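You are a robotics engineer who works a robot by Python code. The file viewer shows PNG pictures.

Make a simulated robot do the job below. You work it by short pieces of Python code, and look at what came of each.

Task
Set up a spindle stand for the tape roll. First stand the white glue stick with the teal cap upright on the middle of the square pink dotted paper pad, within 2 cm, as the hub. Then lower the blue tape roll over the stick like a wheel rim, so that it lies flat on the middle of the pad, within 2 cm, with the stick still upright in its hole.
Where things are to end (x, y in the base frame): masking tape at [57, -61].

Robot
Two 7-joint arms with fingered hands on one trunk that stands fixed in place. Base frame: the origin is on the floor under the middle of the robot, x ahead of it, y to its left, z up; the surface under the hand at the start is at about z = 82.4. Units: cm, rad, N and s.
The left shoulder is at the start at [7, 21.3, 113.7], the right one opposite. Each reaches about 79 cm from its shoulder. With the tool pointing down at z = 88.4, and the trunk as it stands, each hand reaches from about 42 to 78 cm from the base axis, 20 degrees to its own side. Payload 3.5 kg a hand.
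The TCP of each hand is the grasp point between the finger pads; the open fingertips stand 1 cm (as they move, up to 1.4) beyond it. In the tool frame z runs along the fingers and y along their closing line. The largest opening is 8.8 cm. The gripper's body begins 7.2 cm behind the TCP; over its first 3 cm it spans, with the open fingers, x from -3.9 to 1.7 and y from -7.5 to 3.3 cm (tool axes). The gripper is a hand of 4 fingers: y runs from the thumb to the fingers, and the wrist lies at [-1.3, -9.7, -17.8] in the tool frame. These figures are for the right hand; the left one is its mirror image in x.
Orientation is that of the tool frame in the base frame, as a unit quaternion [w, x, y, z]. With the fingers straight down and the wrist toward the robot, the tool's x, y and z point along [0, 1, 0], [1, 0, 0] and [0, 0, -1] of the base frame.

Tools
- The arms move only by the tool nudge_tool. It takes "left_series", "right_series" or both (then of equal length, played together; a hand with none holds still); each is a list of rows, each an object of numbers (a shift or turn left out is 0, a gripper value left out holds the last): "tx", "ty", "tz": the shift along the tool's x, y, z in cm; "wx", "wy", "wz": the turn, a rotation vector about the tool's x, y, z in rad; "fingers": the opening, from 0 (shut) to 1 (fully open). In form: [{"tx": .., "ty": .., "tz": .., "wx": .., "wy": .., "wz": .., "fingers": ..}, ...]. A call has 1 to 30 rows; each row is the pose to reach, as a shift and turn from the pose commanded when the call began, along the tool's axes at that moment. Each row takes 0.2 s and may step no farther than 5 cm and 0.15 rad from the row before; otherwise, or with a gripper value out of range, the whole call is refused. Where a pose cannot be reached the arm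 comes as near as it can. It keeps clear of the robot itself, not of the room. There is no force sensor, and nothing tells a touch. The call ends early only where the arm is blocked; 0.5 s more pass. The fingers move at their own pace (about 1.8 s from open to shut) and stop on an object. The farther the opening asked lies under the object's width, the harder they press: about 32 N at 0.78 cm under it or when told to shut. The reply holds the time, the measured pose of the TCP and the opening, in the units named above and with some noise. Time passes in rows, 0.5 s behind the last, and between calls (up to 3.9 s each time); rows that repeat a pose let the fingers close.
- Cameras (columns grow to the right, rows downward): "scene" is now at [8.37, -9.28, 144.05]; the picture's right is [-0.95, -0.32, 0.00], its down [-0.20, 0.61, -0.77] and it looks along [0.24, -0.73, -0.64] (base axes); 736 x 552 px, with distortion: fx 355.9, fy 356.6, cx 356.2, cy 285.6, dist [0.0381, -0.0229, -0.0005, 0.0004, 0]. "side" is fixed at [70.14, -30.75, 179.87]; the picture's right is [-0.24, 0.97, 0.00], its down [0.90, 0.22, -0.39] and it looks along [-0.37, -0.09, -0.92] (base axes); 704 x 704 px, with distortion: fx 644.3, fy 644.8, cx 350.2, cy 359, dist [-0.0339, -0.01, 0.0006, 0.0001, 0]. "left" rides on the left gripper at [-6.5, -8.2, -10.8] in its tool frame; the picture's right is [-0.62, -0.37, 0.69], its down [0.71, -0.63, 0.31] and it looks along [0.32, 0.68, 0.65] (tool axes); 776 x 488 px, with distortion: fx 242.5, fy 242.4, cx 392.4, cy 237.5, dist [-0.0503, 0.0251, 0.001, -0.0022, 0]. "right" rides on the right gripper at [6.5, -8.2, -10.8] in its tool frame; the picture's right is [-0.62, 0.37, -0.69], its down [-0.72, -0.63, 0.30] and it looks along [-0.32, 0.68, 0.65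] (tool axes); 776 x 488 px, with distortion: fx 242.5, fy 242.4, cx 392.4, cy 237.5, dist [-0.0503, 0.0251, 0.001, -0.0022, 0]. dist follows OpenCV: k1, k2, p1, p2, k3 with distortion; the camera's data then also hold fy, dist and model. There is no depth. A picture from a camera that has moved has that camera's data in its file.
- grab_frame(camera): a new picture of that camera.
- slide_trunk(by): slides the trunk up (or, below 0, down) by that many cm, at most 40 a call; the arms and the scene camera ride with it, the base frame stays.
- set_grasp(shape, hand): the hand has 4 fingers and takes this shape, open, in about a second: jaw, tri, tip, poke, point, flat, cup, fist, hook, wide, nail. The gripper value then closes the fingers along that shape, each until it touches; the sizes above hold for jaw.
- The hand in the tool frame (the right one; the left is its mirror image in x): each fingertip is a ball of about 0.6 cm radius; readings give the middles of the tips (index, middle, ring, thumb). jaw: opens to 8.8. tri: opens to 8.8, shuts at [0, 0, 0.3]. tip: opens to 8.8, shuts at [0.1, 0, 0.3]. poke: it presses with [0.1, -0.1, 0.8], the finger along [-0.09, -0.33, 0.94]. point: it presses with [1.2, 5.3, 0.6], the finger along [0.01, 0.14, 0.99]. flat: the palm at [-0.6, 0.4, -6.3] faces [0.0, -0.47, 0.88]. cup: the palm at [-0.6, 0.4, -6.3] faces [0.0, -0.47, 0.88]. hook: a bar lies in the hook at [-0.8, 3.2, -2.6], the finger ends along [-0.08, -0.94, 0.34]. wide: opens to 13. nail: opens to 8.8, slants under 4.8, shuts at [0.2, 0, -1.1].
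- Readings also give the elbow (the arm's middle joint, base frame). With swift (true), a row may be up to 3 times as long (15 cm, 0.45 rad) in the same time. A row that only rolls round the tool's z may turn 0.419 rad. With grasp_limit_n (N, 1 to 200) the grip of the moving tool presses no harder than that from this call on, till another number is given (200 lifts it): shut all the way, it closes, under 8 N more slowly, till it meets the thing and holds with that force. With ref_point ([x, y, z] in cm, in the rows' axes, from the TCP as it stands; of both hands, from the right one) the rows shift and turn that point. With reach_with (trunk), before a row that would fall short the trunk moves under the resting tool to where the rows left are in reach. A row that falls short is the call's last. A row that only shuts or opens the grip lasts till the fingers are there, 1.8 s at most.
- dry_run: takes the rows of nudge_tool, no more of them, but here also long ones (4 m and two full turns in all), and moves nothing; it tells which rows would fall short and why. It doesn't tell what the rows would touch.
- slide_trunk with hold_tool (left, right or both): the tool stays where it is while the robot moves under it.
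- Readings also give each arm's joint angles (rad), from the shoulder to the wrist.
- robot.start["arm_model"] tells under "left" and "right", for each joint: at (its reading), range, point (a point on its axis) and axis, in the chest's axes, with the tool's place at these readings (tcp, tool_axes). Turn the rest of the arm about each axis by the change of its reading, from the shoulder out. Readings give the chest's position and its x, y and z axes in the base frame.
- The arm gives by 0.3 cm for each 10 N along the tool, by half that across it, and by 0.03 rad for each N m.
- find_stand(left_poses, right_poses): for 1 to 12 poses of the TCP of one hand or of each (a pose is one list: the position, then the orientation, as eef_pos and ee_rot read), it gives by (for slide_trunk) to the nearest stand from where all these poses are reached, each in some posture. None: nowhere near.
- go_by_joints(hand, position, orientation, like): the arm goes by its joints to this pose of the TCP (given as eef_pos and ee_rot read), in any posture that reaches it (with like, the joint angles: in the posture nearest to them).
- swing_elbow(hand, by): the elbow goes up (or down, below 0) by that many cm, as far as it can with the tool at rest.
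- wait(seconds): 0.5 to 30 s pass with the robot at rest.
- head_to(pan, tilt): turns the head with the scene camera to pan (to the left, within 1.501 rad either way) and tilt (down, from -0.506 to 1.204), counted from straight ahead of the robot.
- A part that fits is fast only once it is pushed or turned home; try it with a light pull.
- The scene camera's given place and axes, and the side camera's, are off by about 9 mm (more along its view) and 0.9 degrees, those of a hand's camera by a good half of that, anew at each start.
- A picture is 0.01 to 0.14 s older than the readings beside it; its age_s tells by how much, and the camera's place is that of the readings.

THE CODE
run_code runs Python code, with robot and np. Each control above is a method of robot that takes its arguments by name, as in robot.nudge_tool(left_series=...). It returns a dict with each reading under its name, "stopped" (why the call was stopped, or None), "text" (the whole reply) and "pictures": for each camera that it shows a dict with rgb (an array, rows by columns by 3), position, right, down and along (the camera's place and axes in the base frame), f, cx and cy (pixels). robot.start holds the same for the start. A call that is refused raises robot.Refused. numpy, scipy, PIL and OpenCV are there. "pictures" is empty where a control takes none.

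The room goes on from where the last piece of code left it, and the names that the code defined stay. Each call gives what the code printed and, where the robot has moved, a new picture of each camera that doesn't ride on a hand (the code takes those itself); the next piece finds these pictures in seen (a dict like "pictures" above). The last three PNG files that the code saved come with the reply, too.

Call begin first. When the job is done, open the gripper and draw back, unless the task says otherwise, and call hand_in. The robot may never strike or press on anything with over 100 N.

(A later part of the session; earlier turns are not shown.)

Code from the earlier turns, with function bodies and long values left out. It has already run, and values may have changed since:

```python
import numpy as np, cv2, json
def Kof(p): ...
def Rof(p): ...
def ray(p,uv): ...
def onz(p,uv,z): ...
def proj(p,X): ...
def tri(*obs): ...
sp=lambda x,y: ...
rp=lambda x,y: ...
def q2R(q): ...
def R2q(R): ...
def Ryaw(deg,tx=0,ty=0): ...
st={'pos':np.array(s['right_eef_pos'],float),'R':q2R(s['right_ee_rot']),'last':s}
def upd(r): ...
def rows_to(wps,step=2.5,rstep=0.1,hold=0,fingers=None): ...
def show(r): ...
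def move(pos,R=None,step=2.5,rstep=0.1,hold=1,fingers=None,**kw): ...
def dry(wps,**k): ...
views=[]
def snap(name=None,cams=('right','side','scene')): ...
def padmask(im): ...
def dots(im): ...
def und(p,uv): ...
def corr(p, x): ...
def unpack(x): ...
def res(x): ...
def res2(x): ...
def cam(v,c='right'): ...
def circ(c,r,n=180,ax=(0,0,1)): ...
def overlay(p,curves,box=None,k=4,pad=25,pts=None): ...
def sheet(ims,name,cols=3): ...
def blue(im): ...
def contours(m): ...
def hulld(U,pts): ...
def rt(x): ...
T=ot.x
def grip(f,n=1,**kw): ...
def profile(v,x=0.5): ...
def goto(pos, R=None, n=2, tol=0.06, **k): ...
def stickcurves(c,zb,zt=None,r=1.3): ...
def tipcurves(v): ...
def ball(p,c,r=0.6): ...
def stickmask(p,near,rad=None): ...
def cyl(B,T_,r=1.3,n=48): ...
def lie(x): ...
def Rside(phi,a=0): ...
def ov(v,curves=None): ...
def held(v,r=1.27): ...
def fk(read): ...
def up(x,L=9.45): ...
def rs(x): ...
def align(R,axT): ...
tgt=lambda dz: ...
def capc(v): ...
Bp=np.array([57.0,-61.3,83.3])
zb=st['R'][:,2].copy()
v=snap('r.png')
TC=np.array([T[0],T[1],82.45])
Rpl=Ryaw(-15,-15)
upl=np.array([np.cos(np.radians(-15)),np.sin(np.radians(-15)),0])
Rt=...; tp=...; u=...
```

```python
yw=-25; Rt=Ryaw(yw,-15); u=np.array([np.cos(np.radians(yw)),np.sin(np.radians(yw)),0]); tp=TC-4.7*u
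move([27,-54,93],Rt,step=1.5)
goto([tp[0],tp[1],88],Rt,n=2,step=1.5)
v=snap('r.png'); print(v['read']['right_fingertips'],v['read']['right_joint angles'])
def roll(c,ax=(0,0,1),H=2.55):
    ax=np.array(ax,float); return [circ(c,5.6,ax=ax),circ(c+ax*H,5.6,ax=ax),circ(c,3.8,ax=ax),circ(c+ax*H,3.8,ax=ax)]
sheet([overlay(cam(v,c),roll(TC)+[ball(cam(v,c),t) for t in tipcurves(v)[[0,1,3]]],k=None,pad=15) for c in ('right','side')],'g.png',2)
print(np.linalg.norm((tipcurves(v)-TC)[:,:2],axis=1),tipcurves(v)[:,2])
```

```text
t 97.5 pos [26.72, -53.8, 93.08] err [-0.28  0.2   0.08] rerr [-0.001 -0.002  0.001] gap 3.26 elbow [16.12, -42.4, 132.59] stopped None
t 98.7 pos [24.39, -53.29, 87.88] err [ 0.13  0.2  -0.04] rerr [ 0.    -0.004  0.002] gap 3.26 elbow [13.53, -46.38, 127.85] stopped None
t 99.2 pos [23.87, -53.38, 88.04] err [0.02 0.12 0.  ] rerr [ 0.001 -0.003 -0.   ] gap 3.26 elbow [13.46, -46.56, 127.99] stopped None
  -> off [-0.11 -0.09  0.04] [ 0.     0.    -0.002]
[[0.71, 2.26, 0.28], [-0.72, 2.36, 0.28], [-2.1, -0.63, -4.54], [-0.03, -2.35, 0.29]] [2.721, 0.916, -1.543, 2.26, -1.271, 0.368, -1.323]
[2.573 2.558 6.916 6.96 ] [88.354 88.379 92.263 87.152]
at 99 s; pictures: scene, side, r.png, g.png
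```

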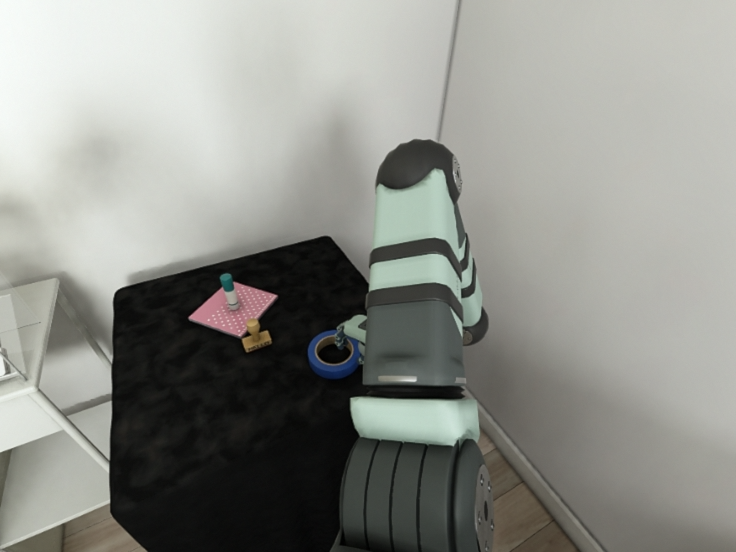

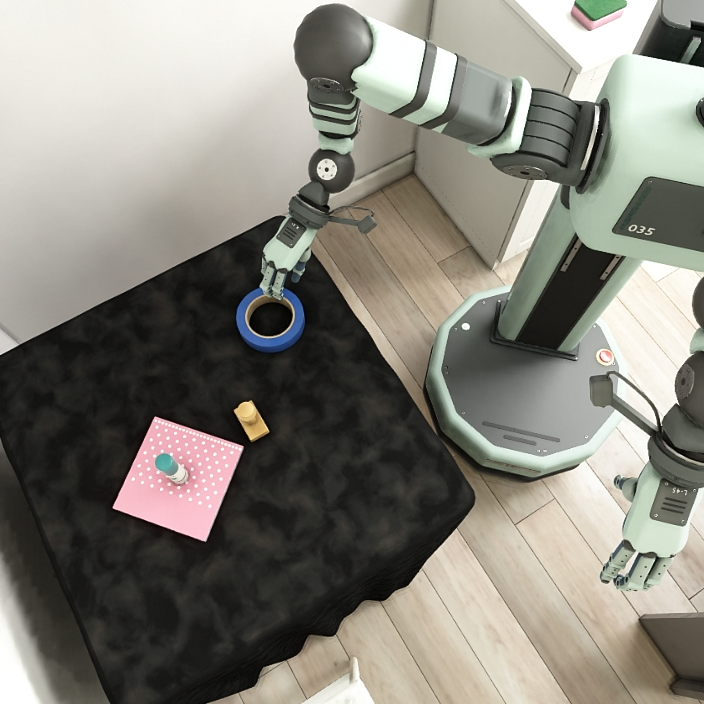

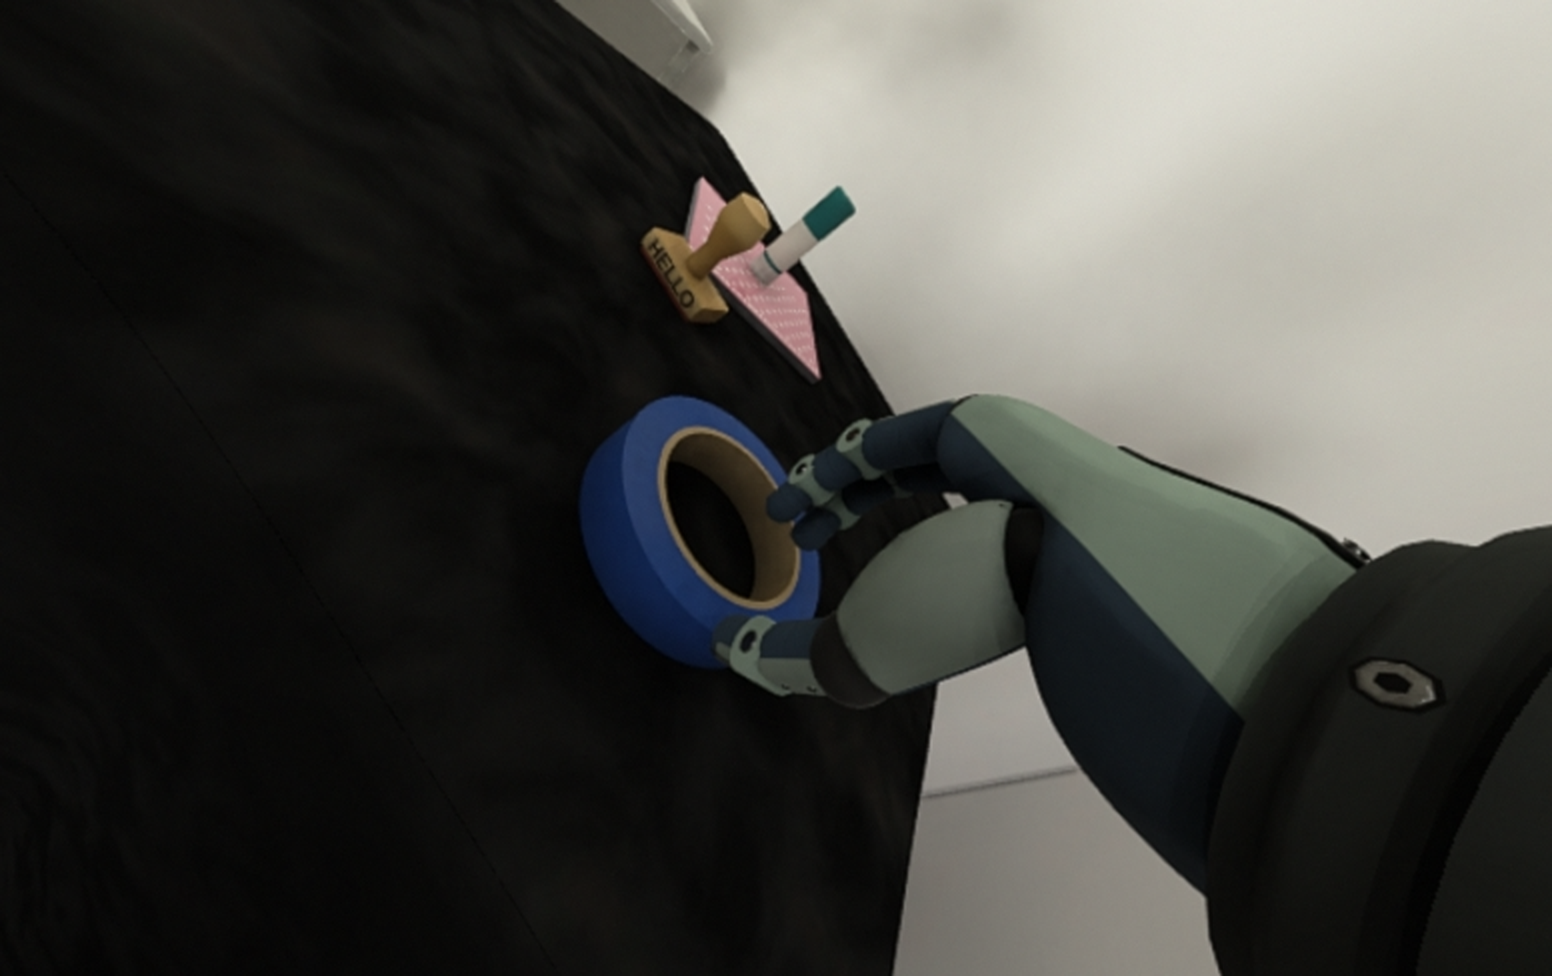

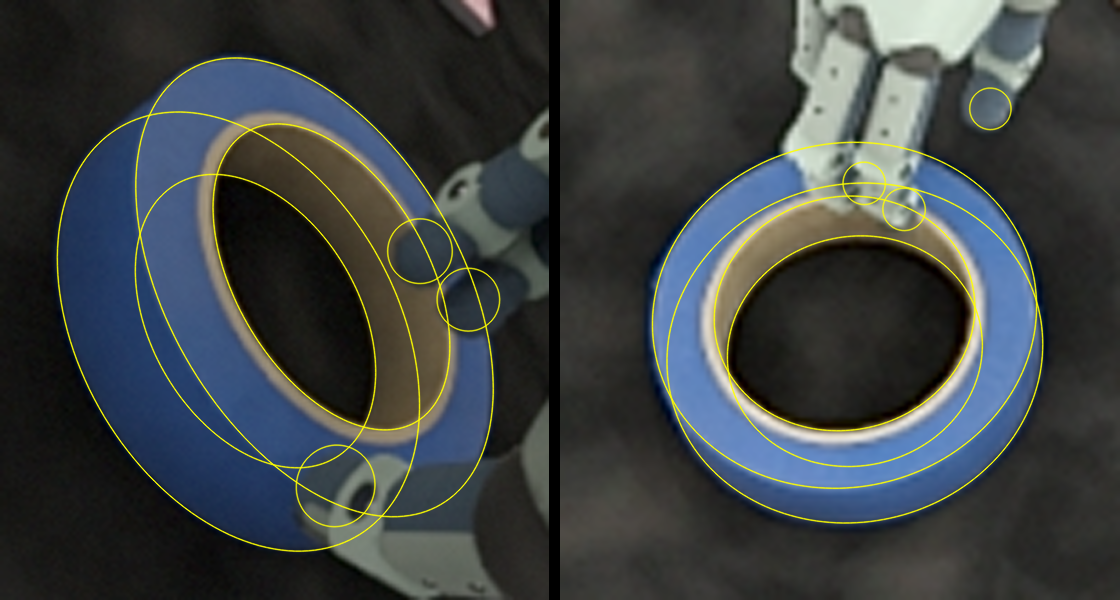

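```python
goto([tp[0],tp[1],84.9],Rt,n=1,step=0.8)
goto([tp[0],tp[1],84.2],Rt,n=1,step=0.4)
v=snap(); print(np.linalg.norm((tipcurves(v)-TC)[:,:2],axis=1),tipcurves(v)[:,2])
BOX=[290,170,470,350]
ims=[ov(v,roll(TC))]
r=robot.nudge_tool(right_series=[{'fingers':0.0}]*5,grasp_limit_n=12); upd(r); show(r); print(r['right_fingertips'])
v=snap(); ims.append(ov(v,roll(TC)))
r=robot.wait(seconds=1.5); upd(r); print(r['right_finger_gap'],r['right_fingertips'])
v=snap(); ims.append(ov(v,roll(TC))); print(np.linalg.norm((tipcurves(v)-TC)[:,:2],axis=1),tipcurves(v)[:,2])
sheet(ims,'g.png',3)
```

```text
t 100.4 pos [23.99, -53.3, 84.91] err [0.03 0.11 0.01] rerr [ 0.002 -0.005  0.   ] gap 3.26 elbow [12.42, -48.39, 125.29] stopped None
  -> off [ 0.01 -0.01  0.01] [ 0.001 -0.001  0.001]
t 101.2 pos [23.92, -53.31, 84.12] err [-0.03  0.1  -0.07] rerr [ 0.003 -0.006  0.001] gap 3.26 elbow [12.22, -48.56, 124.76] stopped None
  -> off [-0.06 -0.02 -0.08] [ 0.001 -0.001  0.001]
[2.582 2.512 6.877 6.942] [84.437 84.461 88.338 83.23 ]
t 103.1 pos [23.92, -53.31, 84.1] err [-0.03  0.1  -0.09] rerr [ 0.004 -0.005  0.001] gap 1.33 elbow [12.31, -48.21, 124.5] stopped None
[[0.65, 1.33, 0.38], [-0.72, 1.4, 0.29], [-2.08, -0.57, -5.18], [0.01, -1.13, 0.28]]
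1.32 [[0.65, 1.33, 0.38], [-0.72, 1.4, 0.29], [-2.15, -0.42, -5.44], [0.01, -1.13, 0.28]]
[3.415 3.403 6.914 5.763] [84.078 84.179 89.242 83.538]
at 105 s; pictures: scene, side
```

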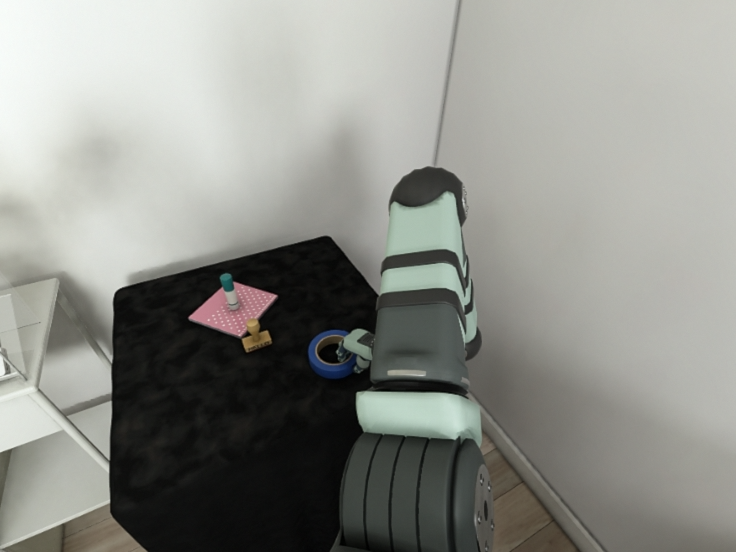

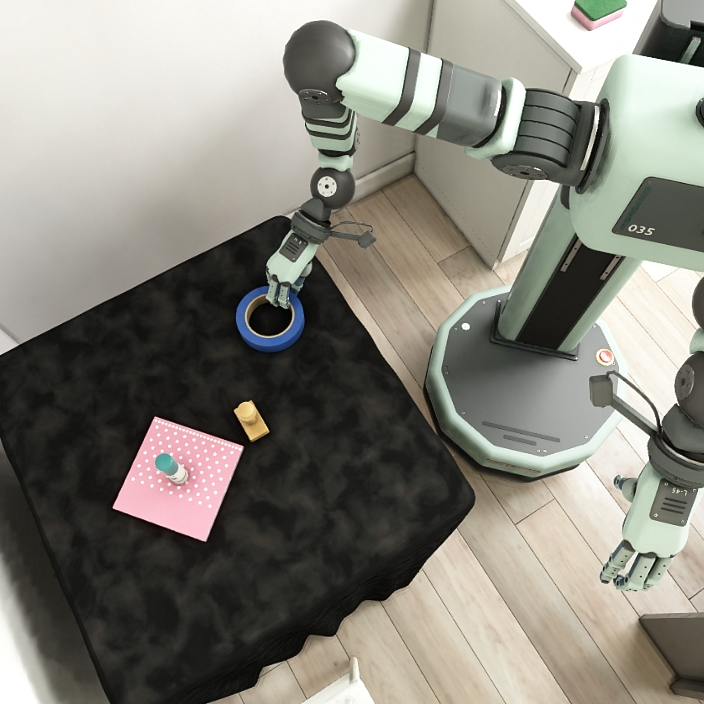

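```python
vt=v; Ct=vt['R'].T@(TC-vt['pos']); At=vt['R'].T@np.array([0,0,1.]); print(Ct,At)
def heldroll(v): return roll(v['R']@Ct+v['pos'],v['R']@At)
def ov3(v,curves): 
    p=cam(v); return overlay(p,curves,box=BOX,k=3)
ims=[ov3(v,heldroll(v))]
move(st['pos']+[0,0,1.3],step=0.4); v=snap(); ims.append(ov3(v,heldroll(v)))
for i in range(2):
    r=robot.wait(seconds=2.5); upd(r); print(r['time'],r['right_finger_gap'],r['right_fingertips']); v=snap(); ims.append(ov3(v,heldroll(v)))
sheet(ims,'g2.png',2)
```

```text
[0.04  4.157 2.818] [ 0.003  0.258 -0.966]
t 105.7 pos [23.84, -53.24, 85.53] err [-0.11  0.17  0.04] rerr [ 0.003 -0.003  0.001] gap 1.32 elbow [12.77, -47.71, 126.01] stopped None
108.2 1.32 [[0.65, 1.33, 0.38], [-0.72, 1.4, 0.29], [-2.15, -0.42, -5.44], [0.01, -1.13, 0.28]]
110.7 1.28 [[0.72, 1.16, 0.25], [-0.72, 1.4, 0.29], [-2.15, -0.42, -5.44], [0.01, -1.13, 0.28]]
at 111 s; pictures: scene, side, g2.png
```

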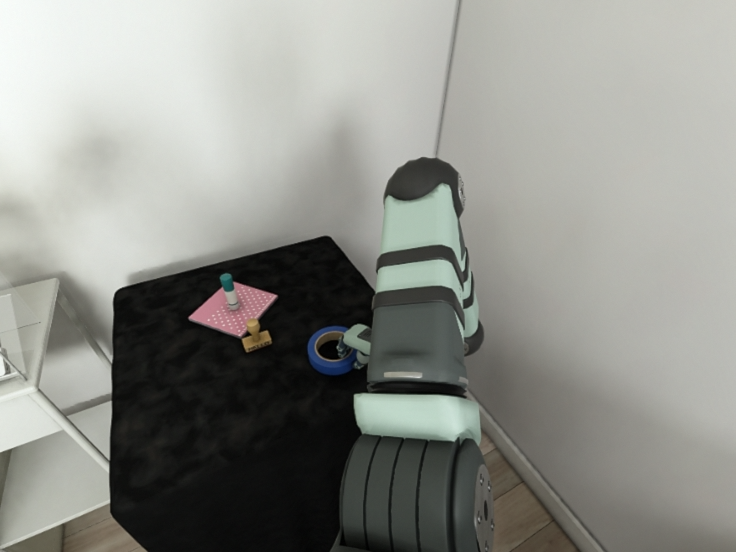

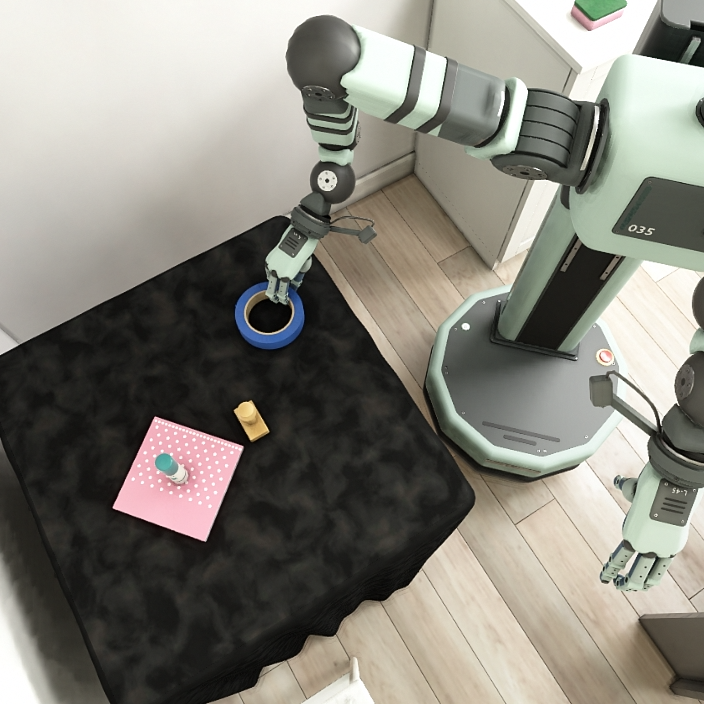

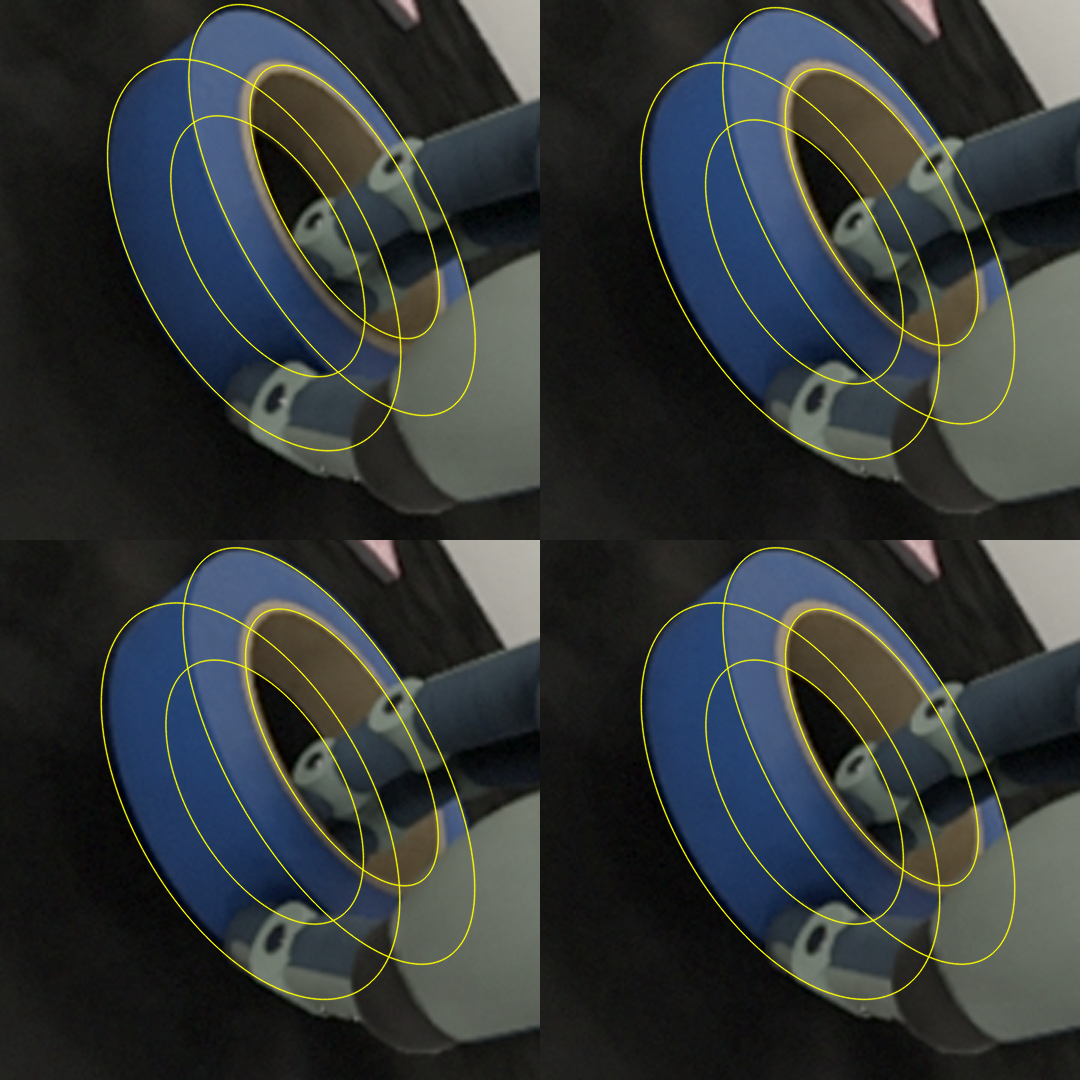

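```python
ywp=-5; Rpl=Ryaw(ywp,-15); upl=np.array([np.cos(np.radians(ywp)),np.sin(np.radians(ywp)),0])
def tpose(c): return np.array(c)-Rpl@Ct
Cgoal=Bp-1.25*upl
wps=[(st['pos']+[0,0,4],st['R']),([31,-61,93],Ryaw(-15,-15)),([40,-61.5,97.5],Rpl),(tpose(Cgoal+[0,0,12.5]),Rpl)]
dry(wps+[(tpose(Cgoal-[0,0,0.3]),Rpl)])
rows,_,_=rows_to(wps+[(tpose(Cgoal-[0,0,0.3]),Rpl)],step=4,rstep=0.3)
assert 'every row is in reach' in robot.dry_run(right_series=rows)['text']
for P_,R_ in wps[:3]:
    move(P_,R_,step=1.2,rstep=0.05); assert st['last']['right_finger_gap']>1.1
v=snap('r.png')
sheet([overlay(cam(v,c),heldroll(v),k=None,pad=15) for c in ('right','side')],'g.png',2)
```

```text
every row is in reach
right fingertips at the last pose, as now bent (base frame): [[52.2, -60.1, 84.7], [52.3, -61.5, 84.8], [48.9, -62.6, 89.9], [49.8, -60.5, 84.2]]
t 111.9 pos [23.89, -53.33, 89.47] err [-0.06  0.08 -0.02] rerr [ 0.002 -0.002  0.001] gap 1.27 elbow [13.95, -45.39, 129.41] stopped None
t 114.4 pos [31.11, -60.91, 92.98] err [ 0.11  0.09 -0.02] rerr [-0.003 -0.004 -0.003] gap 1.11 elbow [16.59, -44.27, 130.09] stopped None
t 116.5 pos [40.01, -61.33, 97.5] err [0.01 0.17 0.  ] rerr [0.    0.003 0.   ] gap 1.11 elbow [18.08, -43.07, 130.39] stopped None
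at 117 s; pictures: scene, side, r.png, g.png
```

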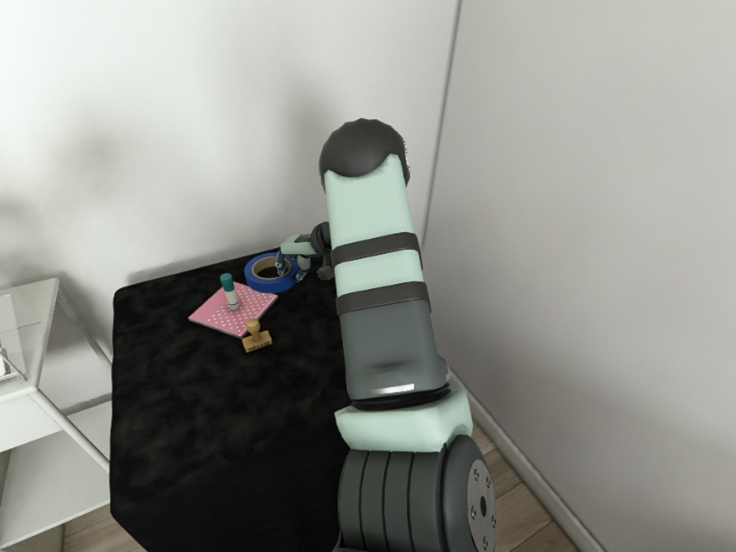

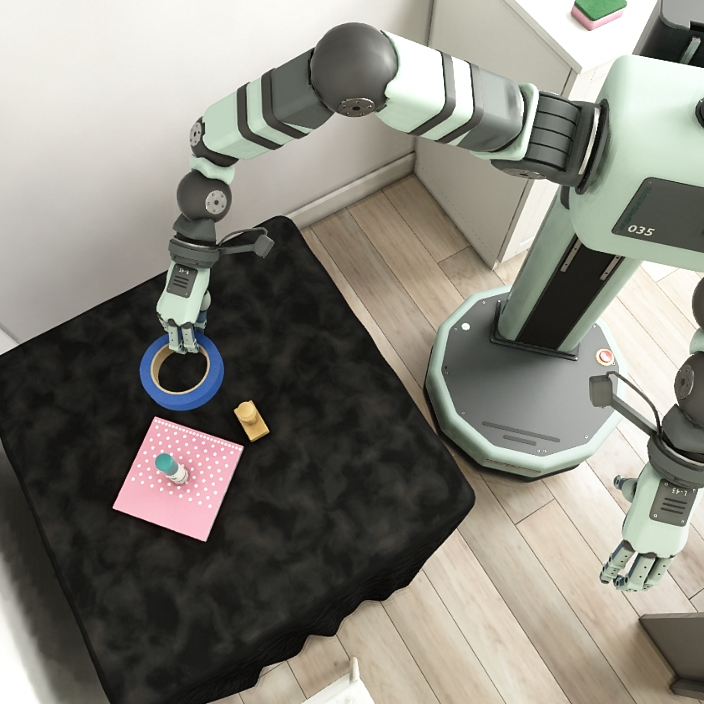

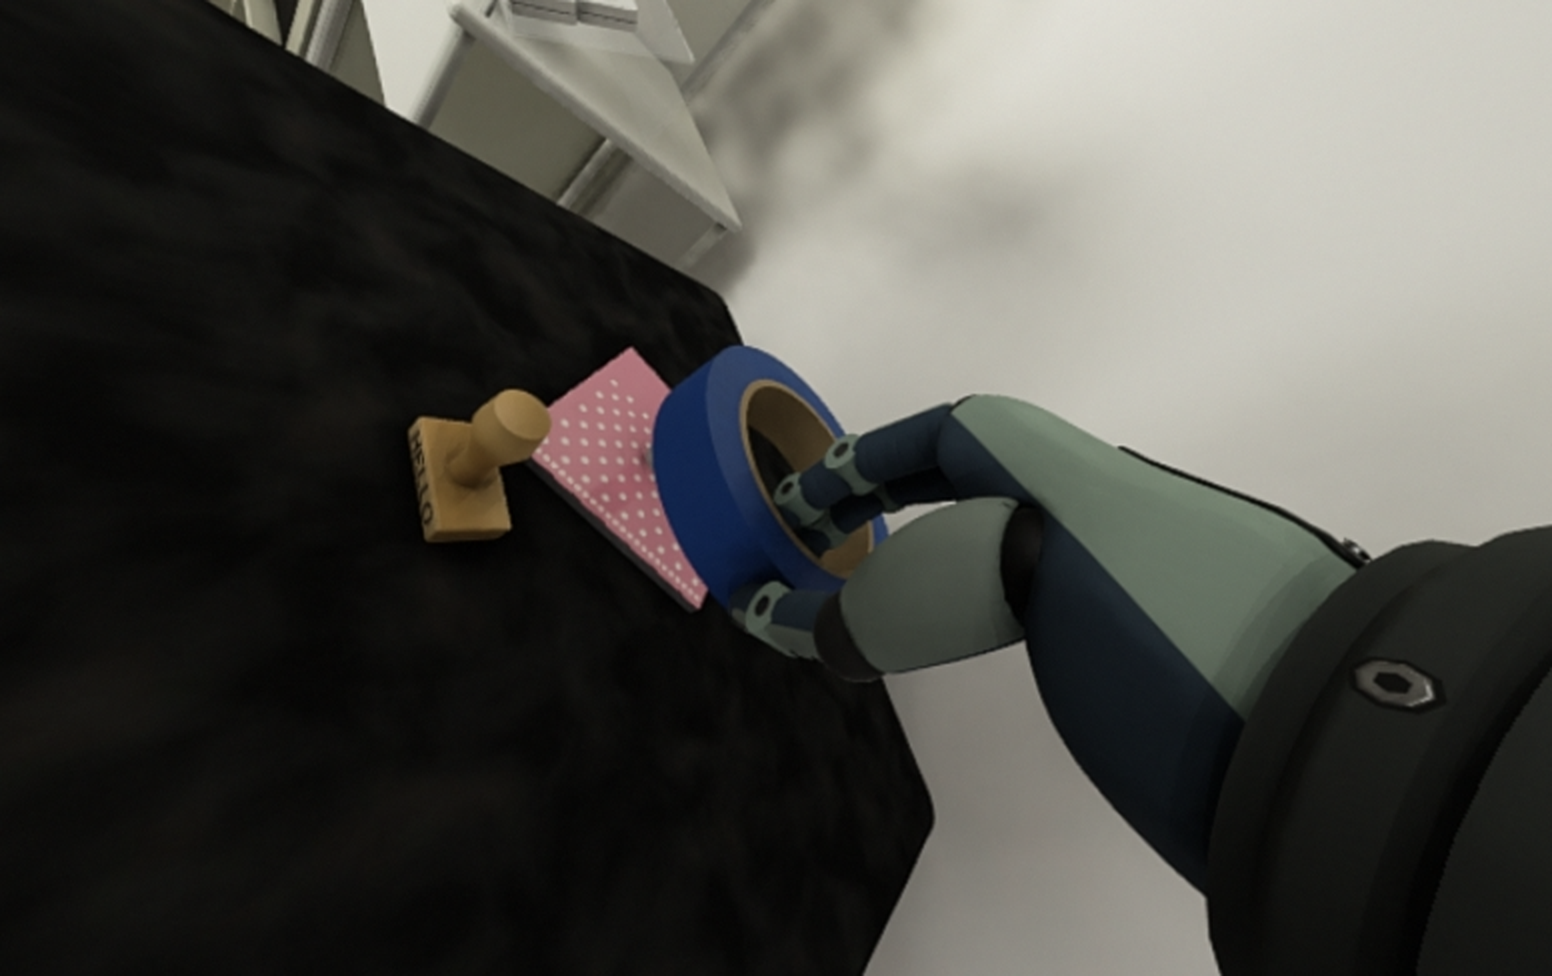

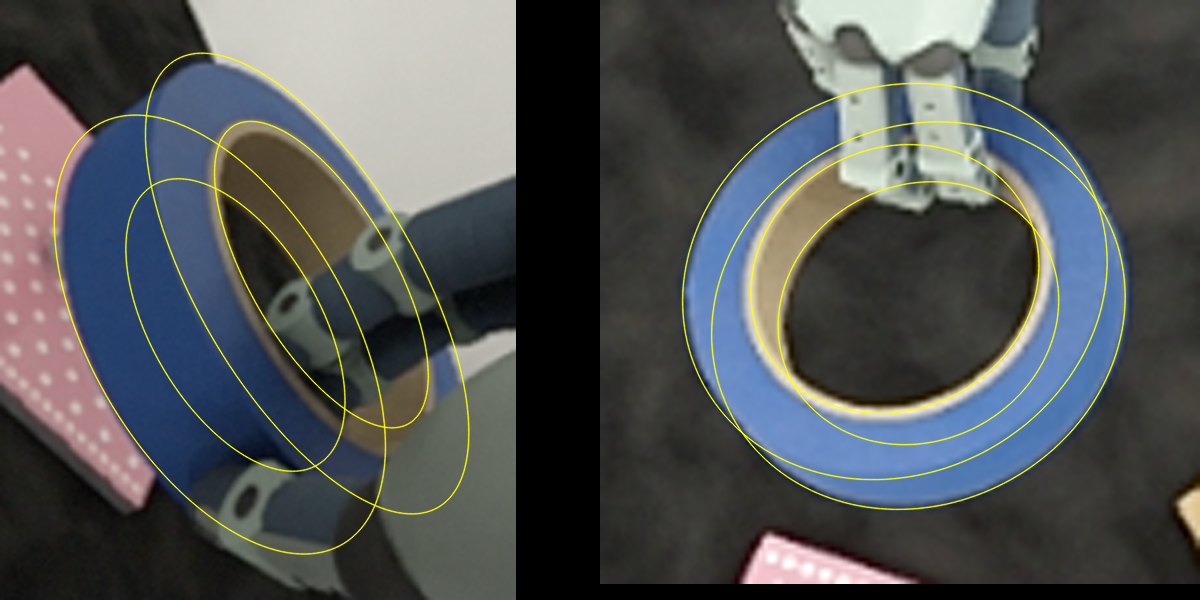

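```python
print(st['last']['right_fingertips'])
goto(tpose(Cgoal+[0,0,12.5]),Rpl,n=1,step=1.2,hold=2)
goto(tpose(Cgoal+[0,0,10.6]),Rpl,n=1,step=0.7,hold=2)
v=snap('r.png'); print(v['read']['right_fingertips'], v['R']@Ct+v['pos'])
stick=cyl(Bp,Bp+[0,0,9.45],1.27)
sheet([overlay(cam(v,c),heldroll(v)+stick,k=None,pad=15) for c in ('right','side')],'g.png',2)
```

```text
[[0.78, 1.23, 0.29], [-0.71, 1.31, 0.36], [-2.15, -0.42, -5.44], [0.05, -1.34, 0.31]]
t 119.0 pos [50.92, -60.82, 97.53] err [-0.09  0.17  0.08] rerr [-0.004 -0.003 -0.002] gap 1.11 elbow [22.63, -42.12, 127.74] stopped None
  -> off [-0.1  -0.    0.08] [-0.004 -0.006 -0.002]
t 120.1 pos [50.94, -60.73, 95.48] err [-0.18  0.25  0.02] rerr [-0.004 -0.005 -0.001] gap 1.11 elbow [22.94, -42.42, 126.48] stopped None
  -> off [-0.08  0.09 -0.07] [-0.    -0.002  0.   ]
[[0.78, 1.23, 0.29], [-0.71, 1.31, 0.36], [-2.15, -0.42, -5.44], [0.05, -1.34, 0.31]] [ 55.674 -61.103  93.844]
at 120 s; pictures: scene, side, r.png, g.png
```

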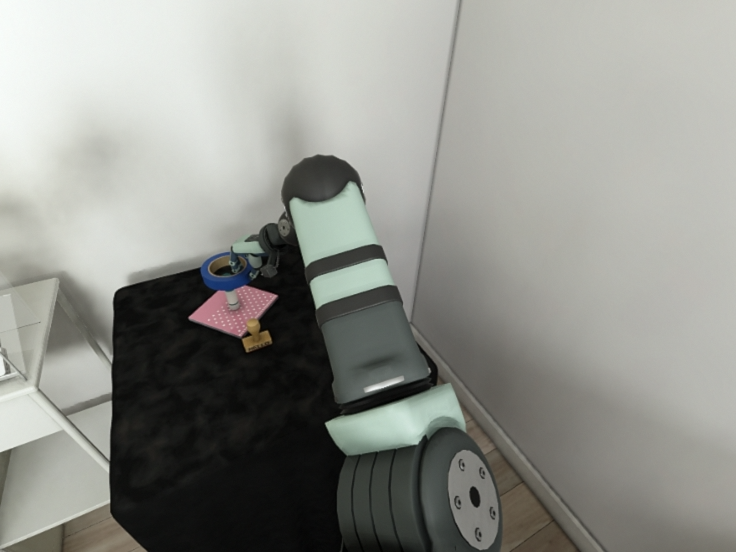

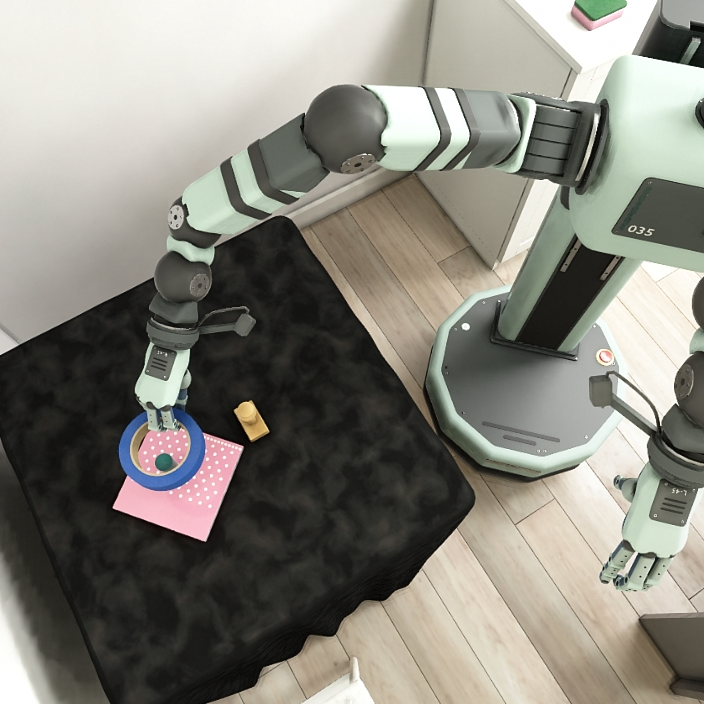

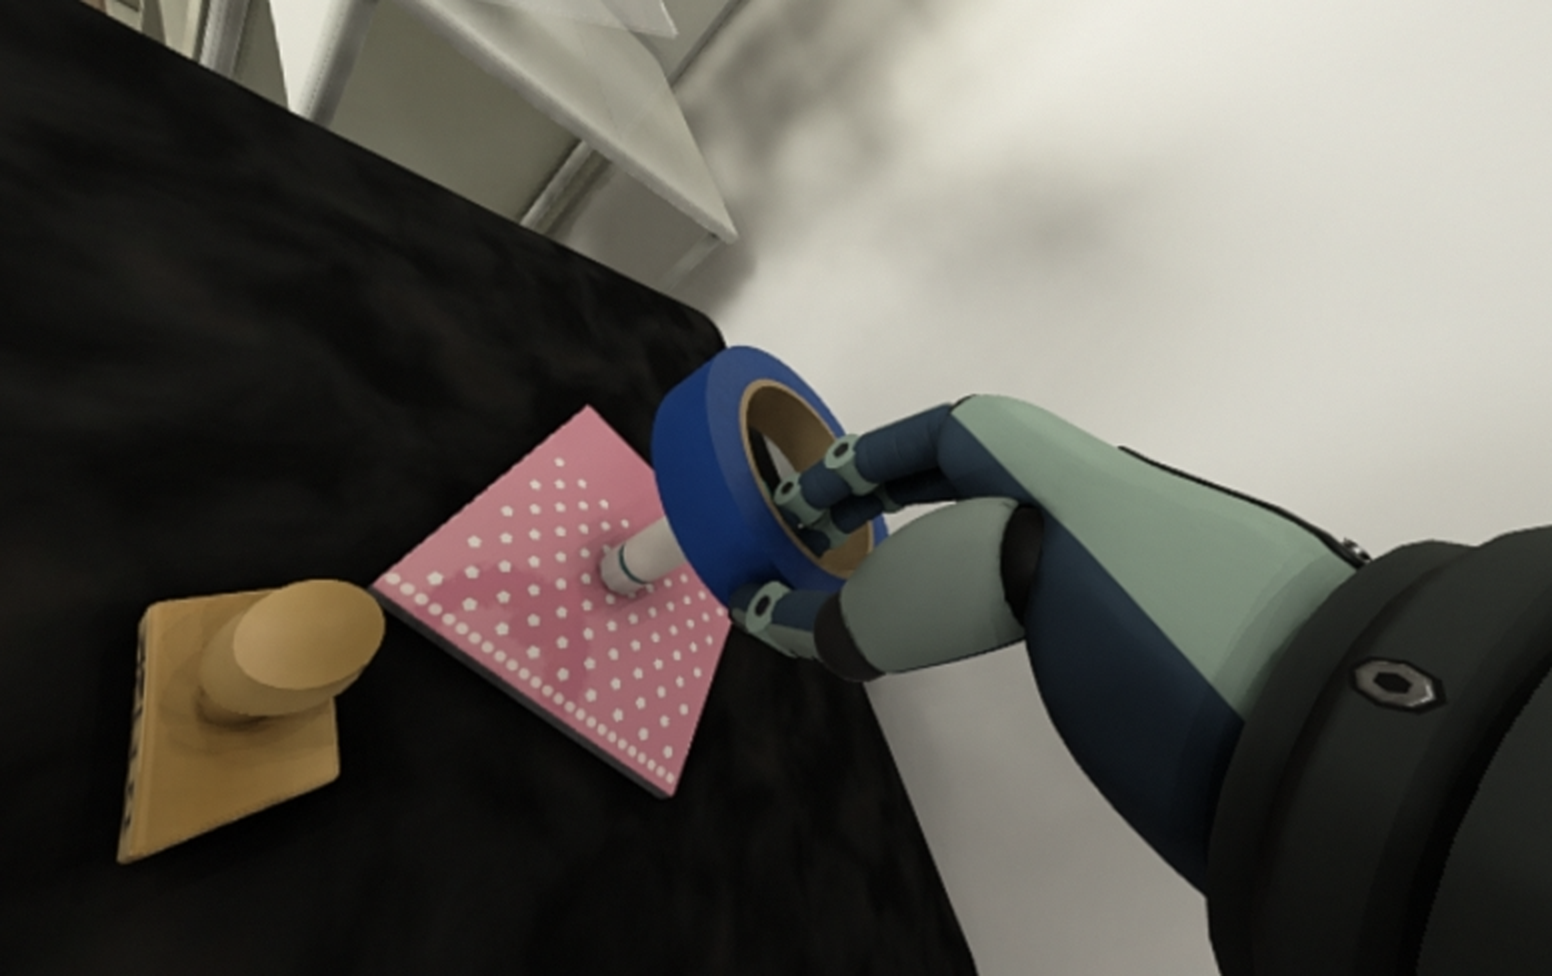

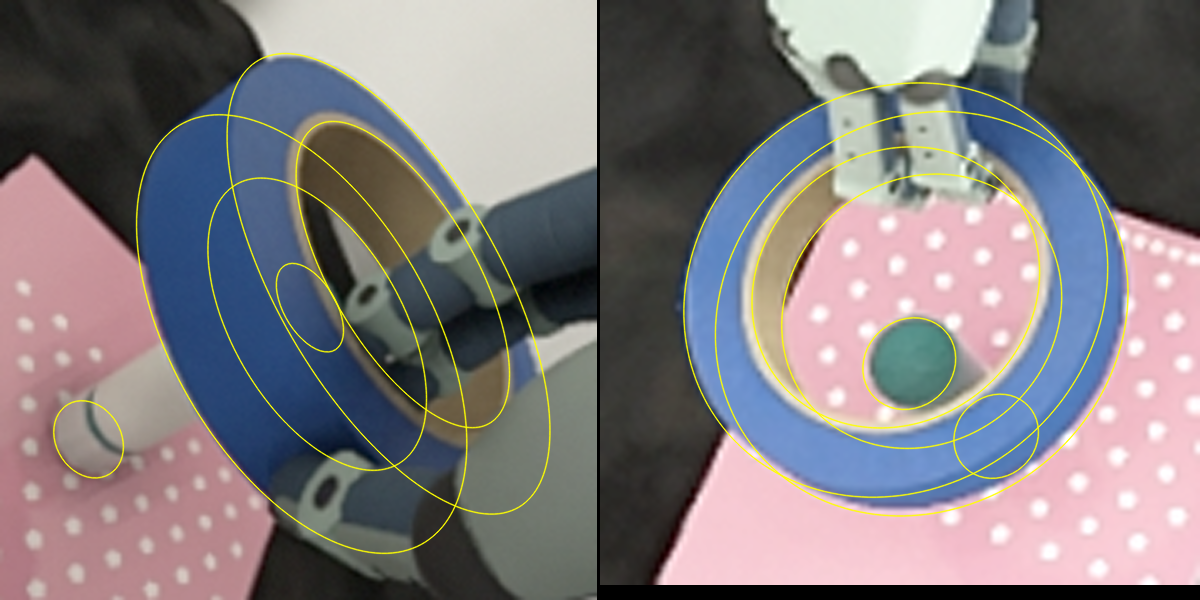

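```python
goto(tpose(Cgoal+[0,0,7.0]),Rpl,n=1,step=0.6,hold=2); v1=snap()
goto(tpose(Cgoal+[0,0,4.0]),Rpl,n=1,step=0.6,hold=2)
v=snap('r.png'); print(v['read']['right_fingertips'], v['R']@Ct+v['pos'])
sheet([overlay(cam(w,c),heldroll(w)+stick,k=None,pad=15) for w in (v1,v) for c in ('right','side')],'g.png',2)
```

```text
t 122.2 pos [51.17, -60.75, 91.94] err [-0.03  0.32  0.01] rerr [-0.002 -0.003 -0.004] gap 1.11 elbow [23.52, -43.34, 124.5] stopped None
  -> off [ 0.15  0.07 -0.01] [ 0.002  0.002 -0.002]
t 123.6 pos [50.99, -61.09, 89.03] err [-0.07  0.05  0.1 ] rerr [-0.    -0.001 -0.006] gap 1.11 elbow [23.98, -44.07, 122.1] stopped None
  -> off [-0.03 -0.27  0.08] [ 0.002  0.002 -0.002]
[[0.78, 1.23, 0.29], [-0.71, 1.31, 0.36], [-2.15, -0.42, -5.44], [0.05, -1.34, 0.31]] [ 55.716 -61.472  87.374]
at 124 s; pictures: scene, side, r.png, g.png
```

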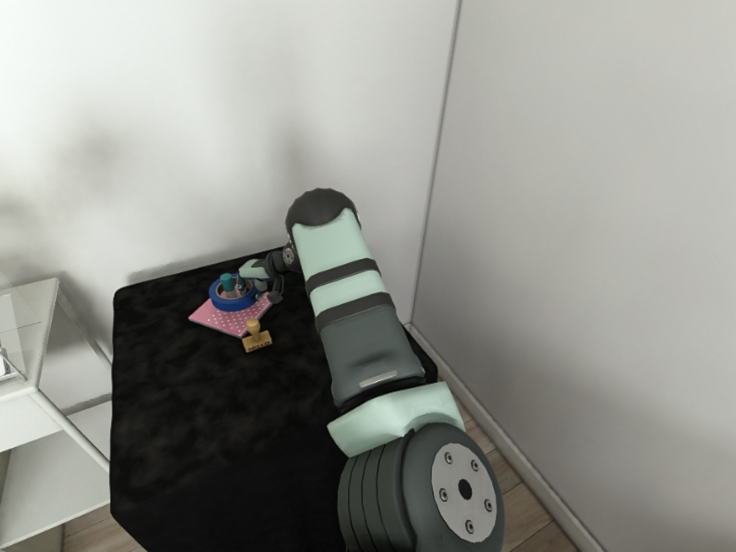

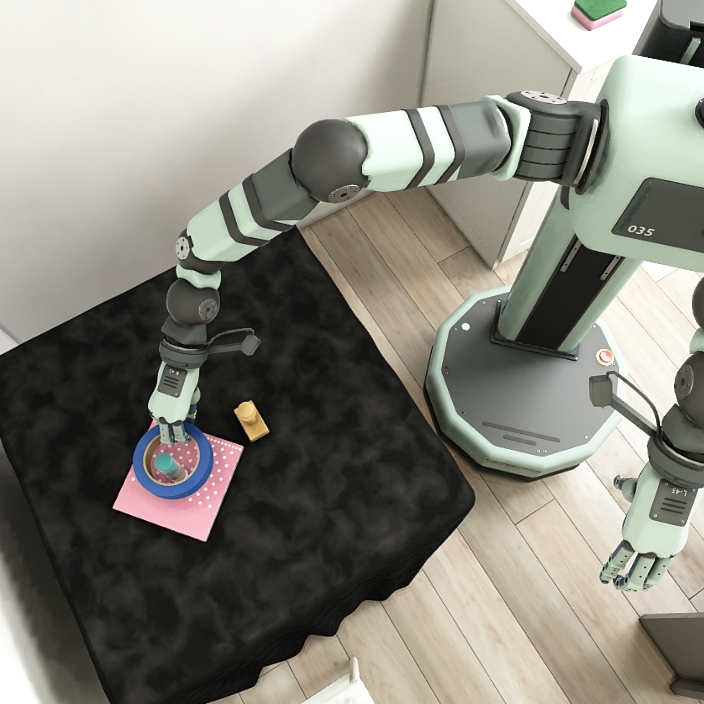

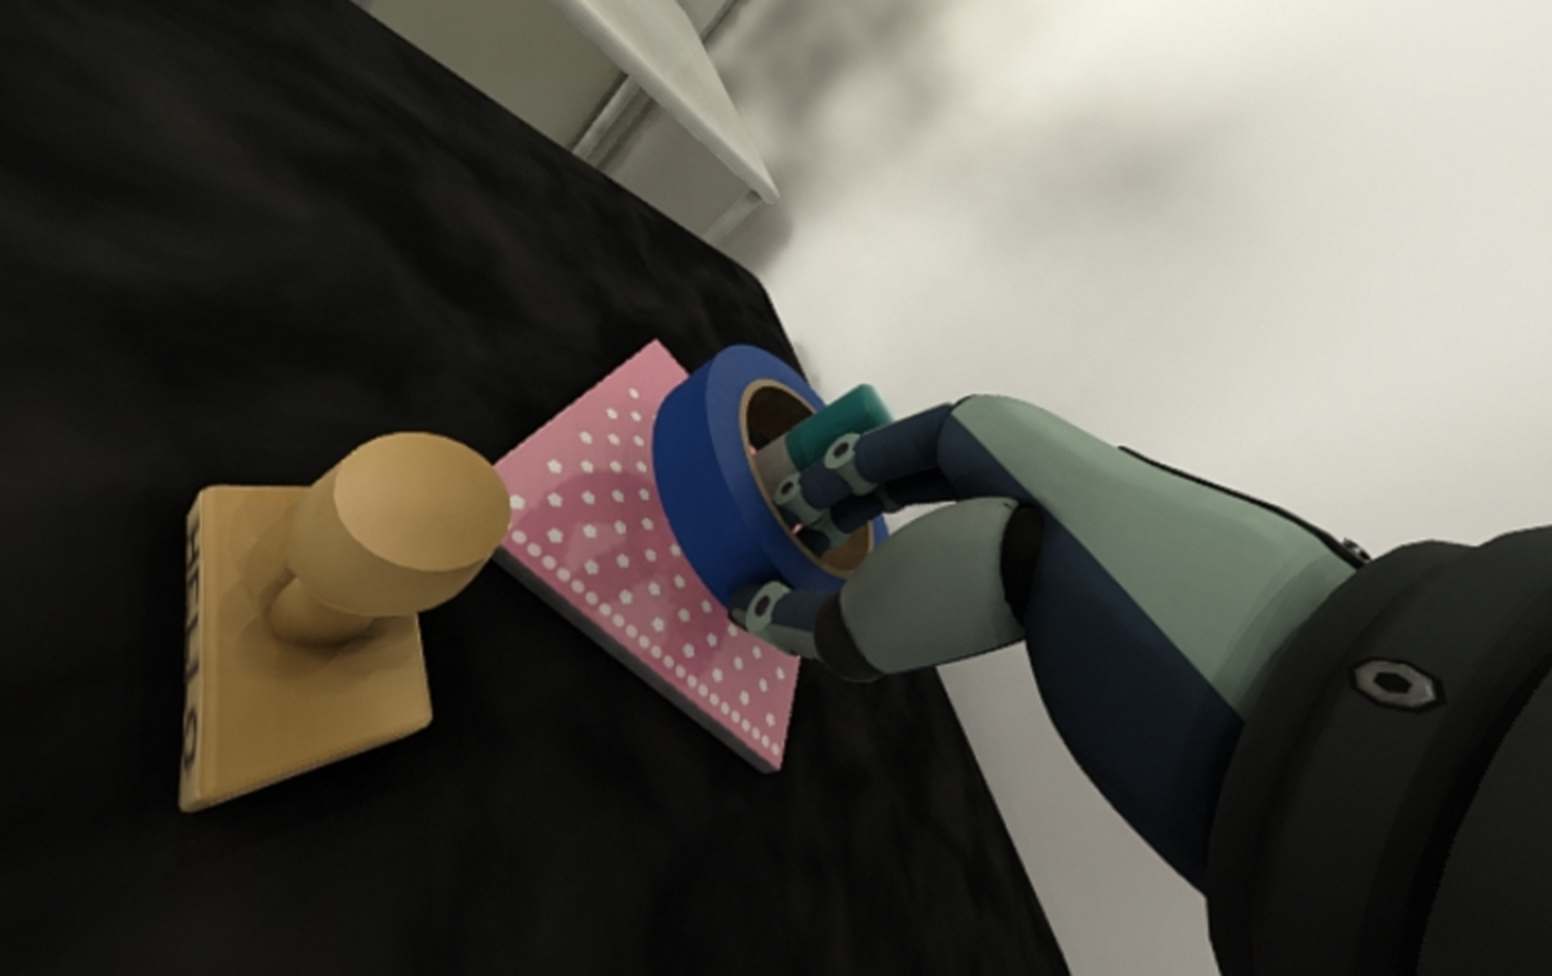

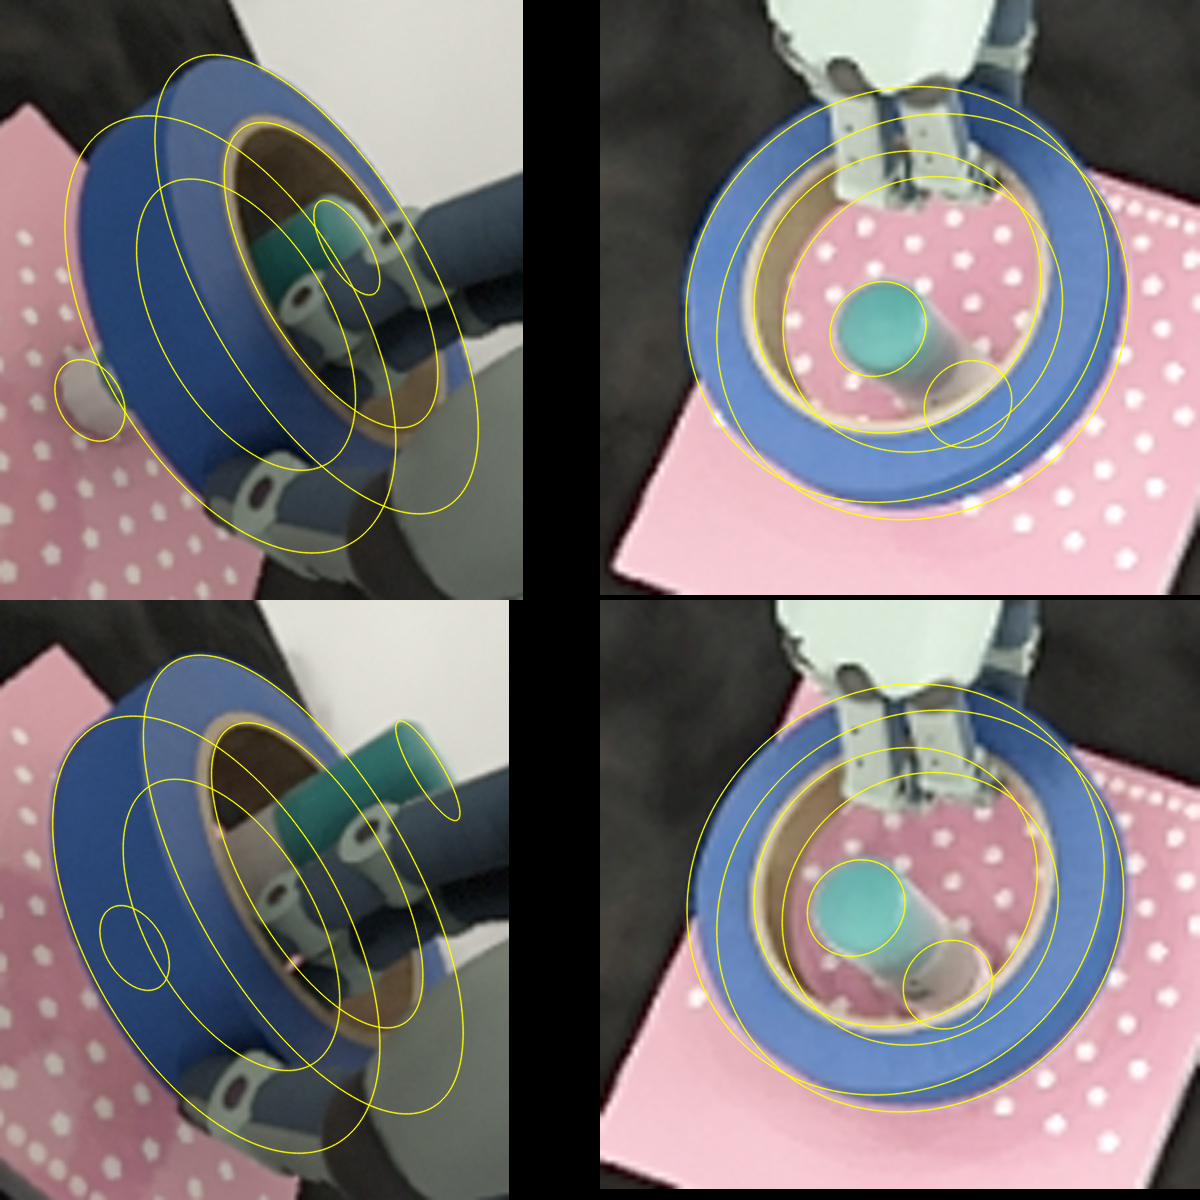

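```python
Cgoal=Bp-0.75*upl+[0,-0.1,0]
goto(tpose(Cgoal+[0,0,2.0]),Rpl,n=1,step=0.5,hold=2)
goto(tpose(Cgoal+[0,0,0.6]),Rpl,n=1,step=0.4,hold=2); v1=snap()
goto(tpose(Cgoal+[0,0,0.15]),Rpl,n=1,step=0.25,hold=2)
move(st['pos']+[0,0,-0.2],hold=2)
v=snap('r.png'); print(v['read']['right_fingertips'], v['R']@Ct+v['pos'])
sheet([overlay(cam(w,c),heldroll(w)+stick,k=None,pad=15) for w in (v1,v) for c in ('right','side')],'g.png',2)
```

```text
t 125.3 pos [51.47, -60.82, 86.84] err [-0.12  0.19 -0.01] rerr [-0.001 -0.003 -0.   ] gap 1.21 elbow [24.32, -44.64, 120.32] stopped None
  -> off [-0.05  0.14 -0.11] [-0.001 -0.002  0.006]
t 126.6 pos [51.63, -61.05, 85.42] err [-0.01  0.1  -0.14] rerr [ 0.    -0.004 -0.001] gap 1.21 elbow [24.07, -44.67, 119.13] stopped None
  -> off [ 0.11 -0.09 -0.13] [ 0.002 -0.001 -0.001]
t 127.5 pos [51.63, -60.82, 85.23] err [ 0.09  0.24 -0.  ] rerr [ 0.002 -0.005 -0.002] gap 1.3 elbow [24.37, -44.45, 118.74] stopped None
  -> off [0.11 0.14 0.13] [ 0.002 -0.001 -0.001]
t 128.2 pos [51.64, -60.77, 85.06] err [0.1  0.29 0.03] rerr [ 0.002 -0.005 -0.002] gap 1.28 elbow [24.28, -44.4, 119.1] stopped None
[[0.79, 1.18, 0.23], [-0.68, 1.26, 0.27], [-2.15, -0.42, -5.44], [0.05, -1.34, 0.31]] [ 56.372 -61.146  83.418]
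at 128 s; pictures: scene, side, r.png, g.png
```

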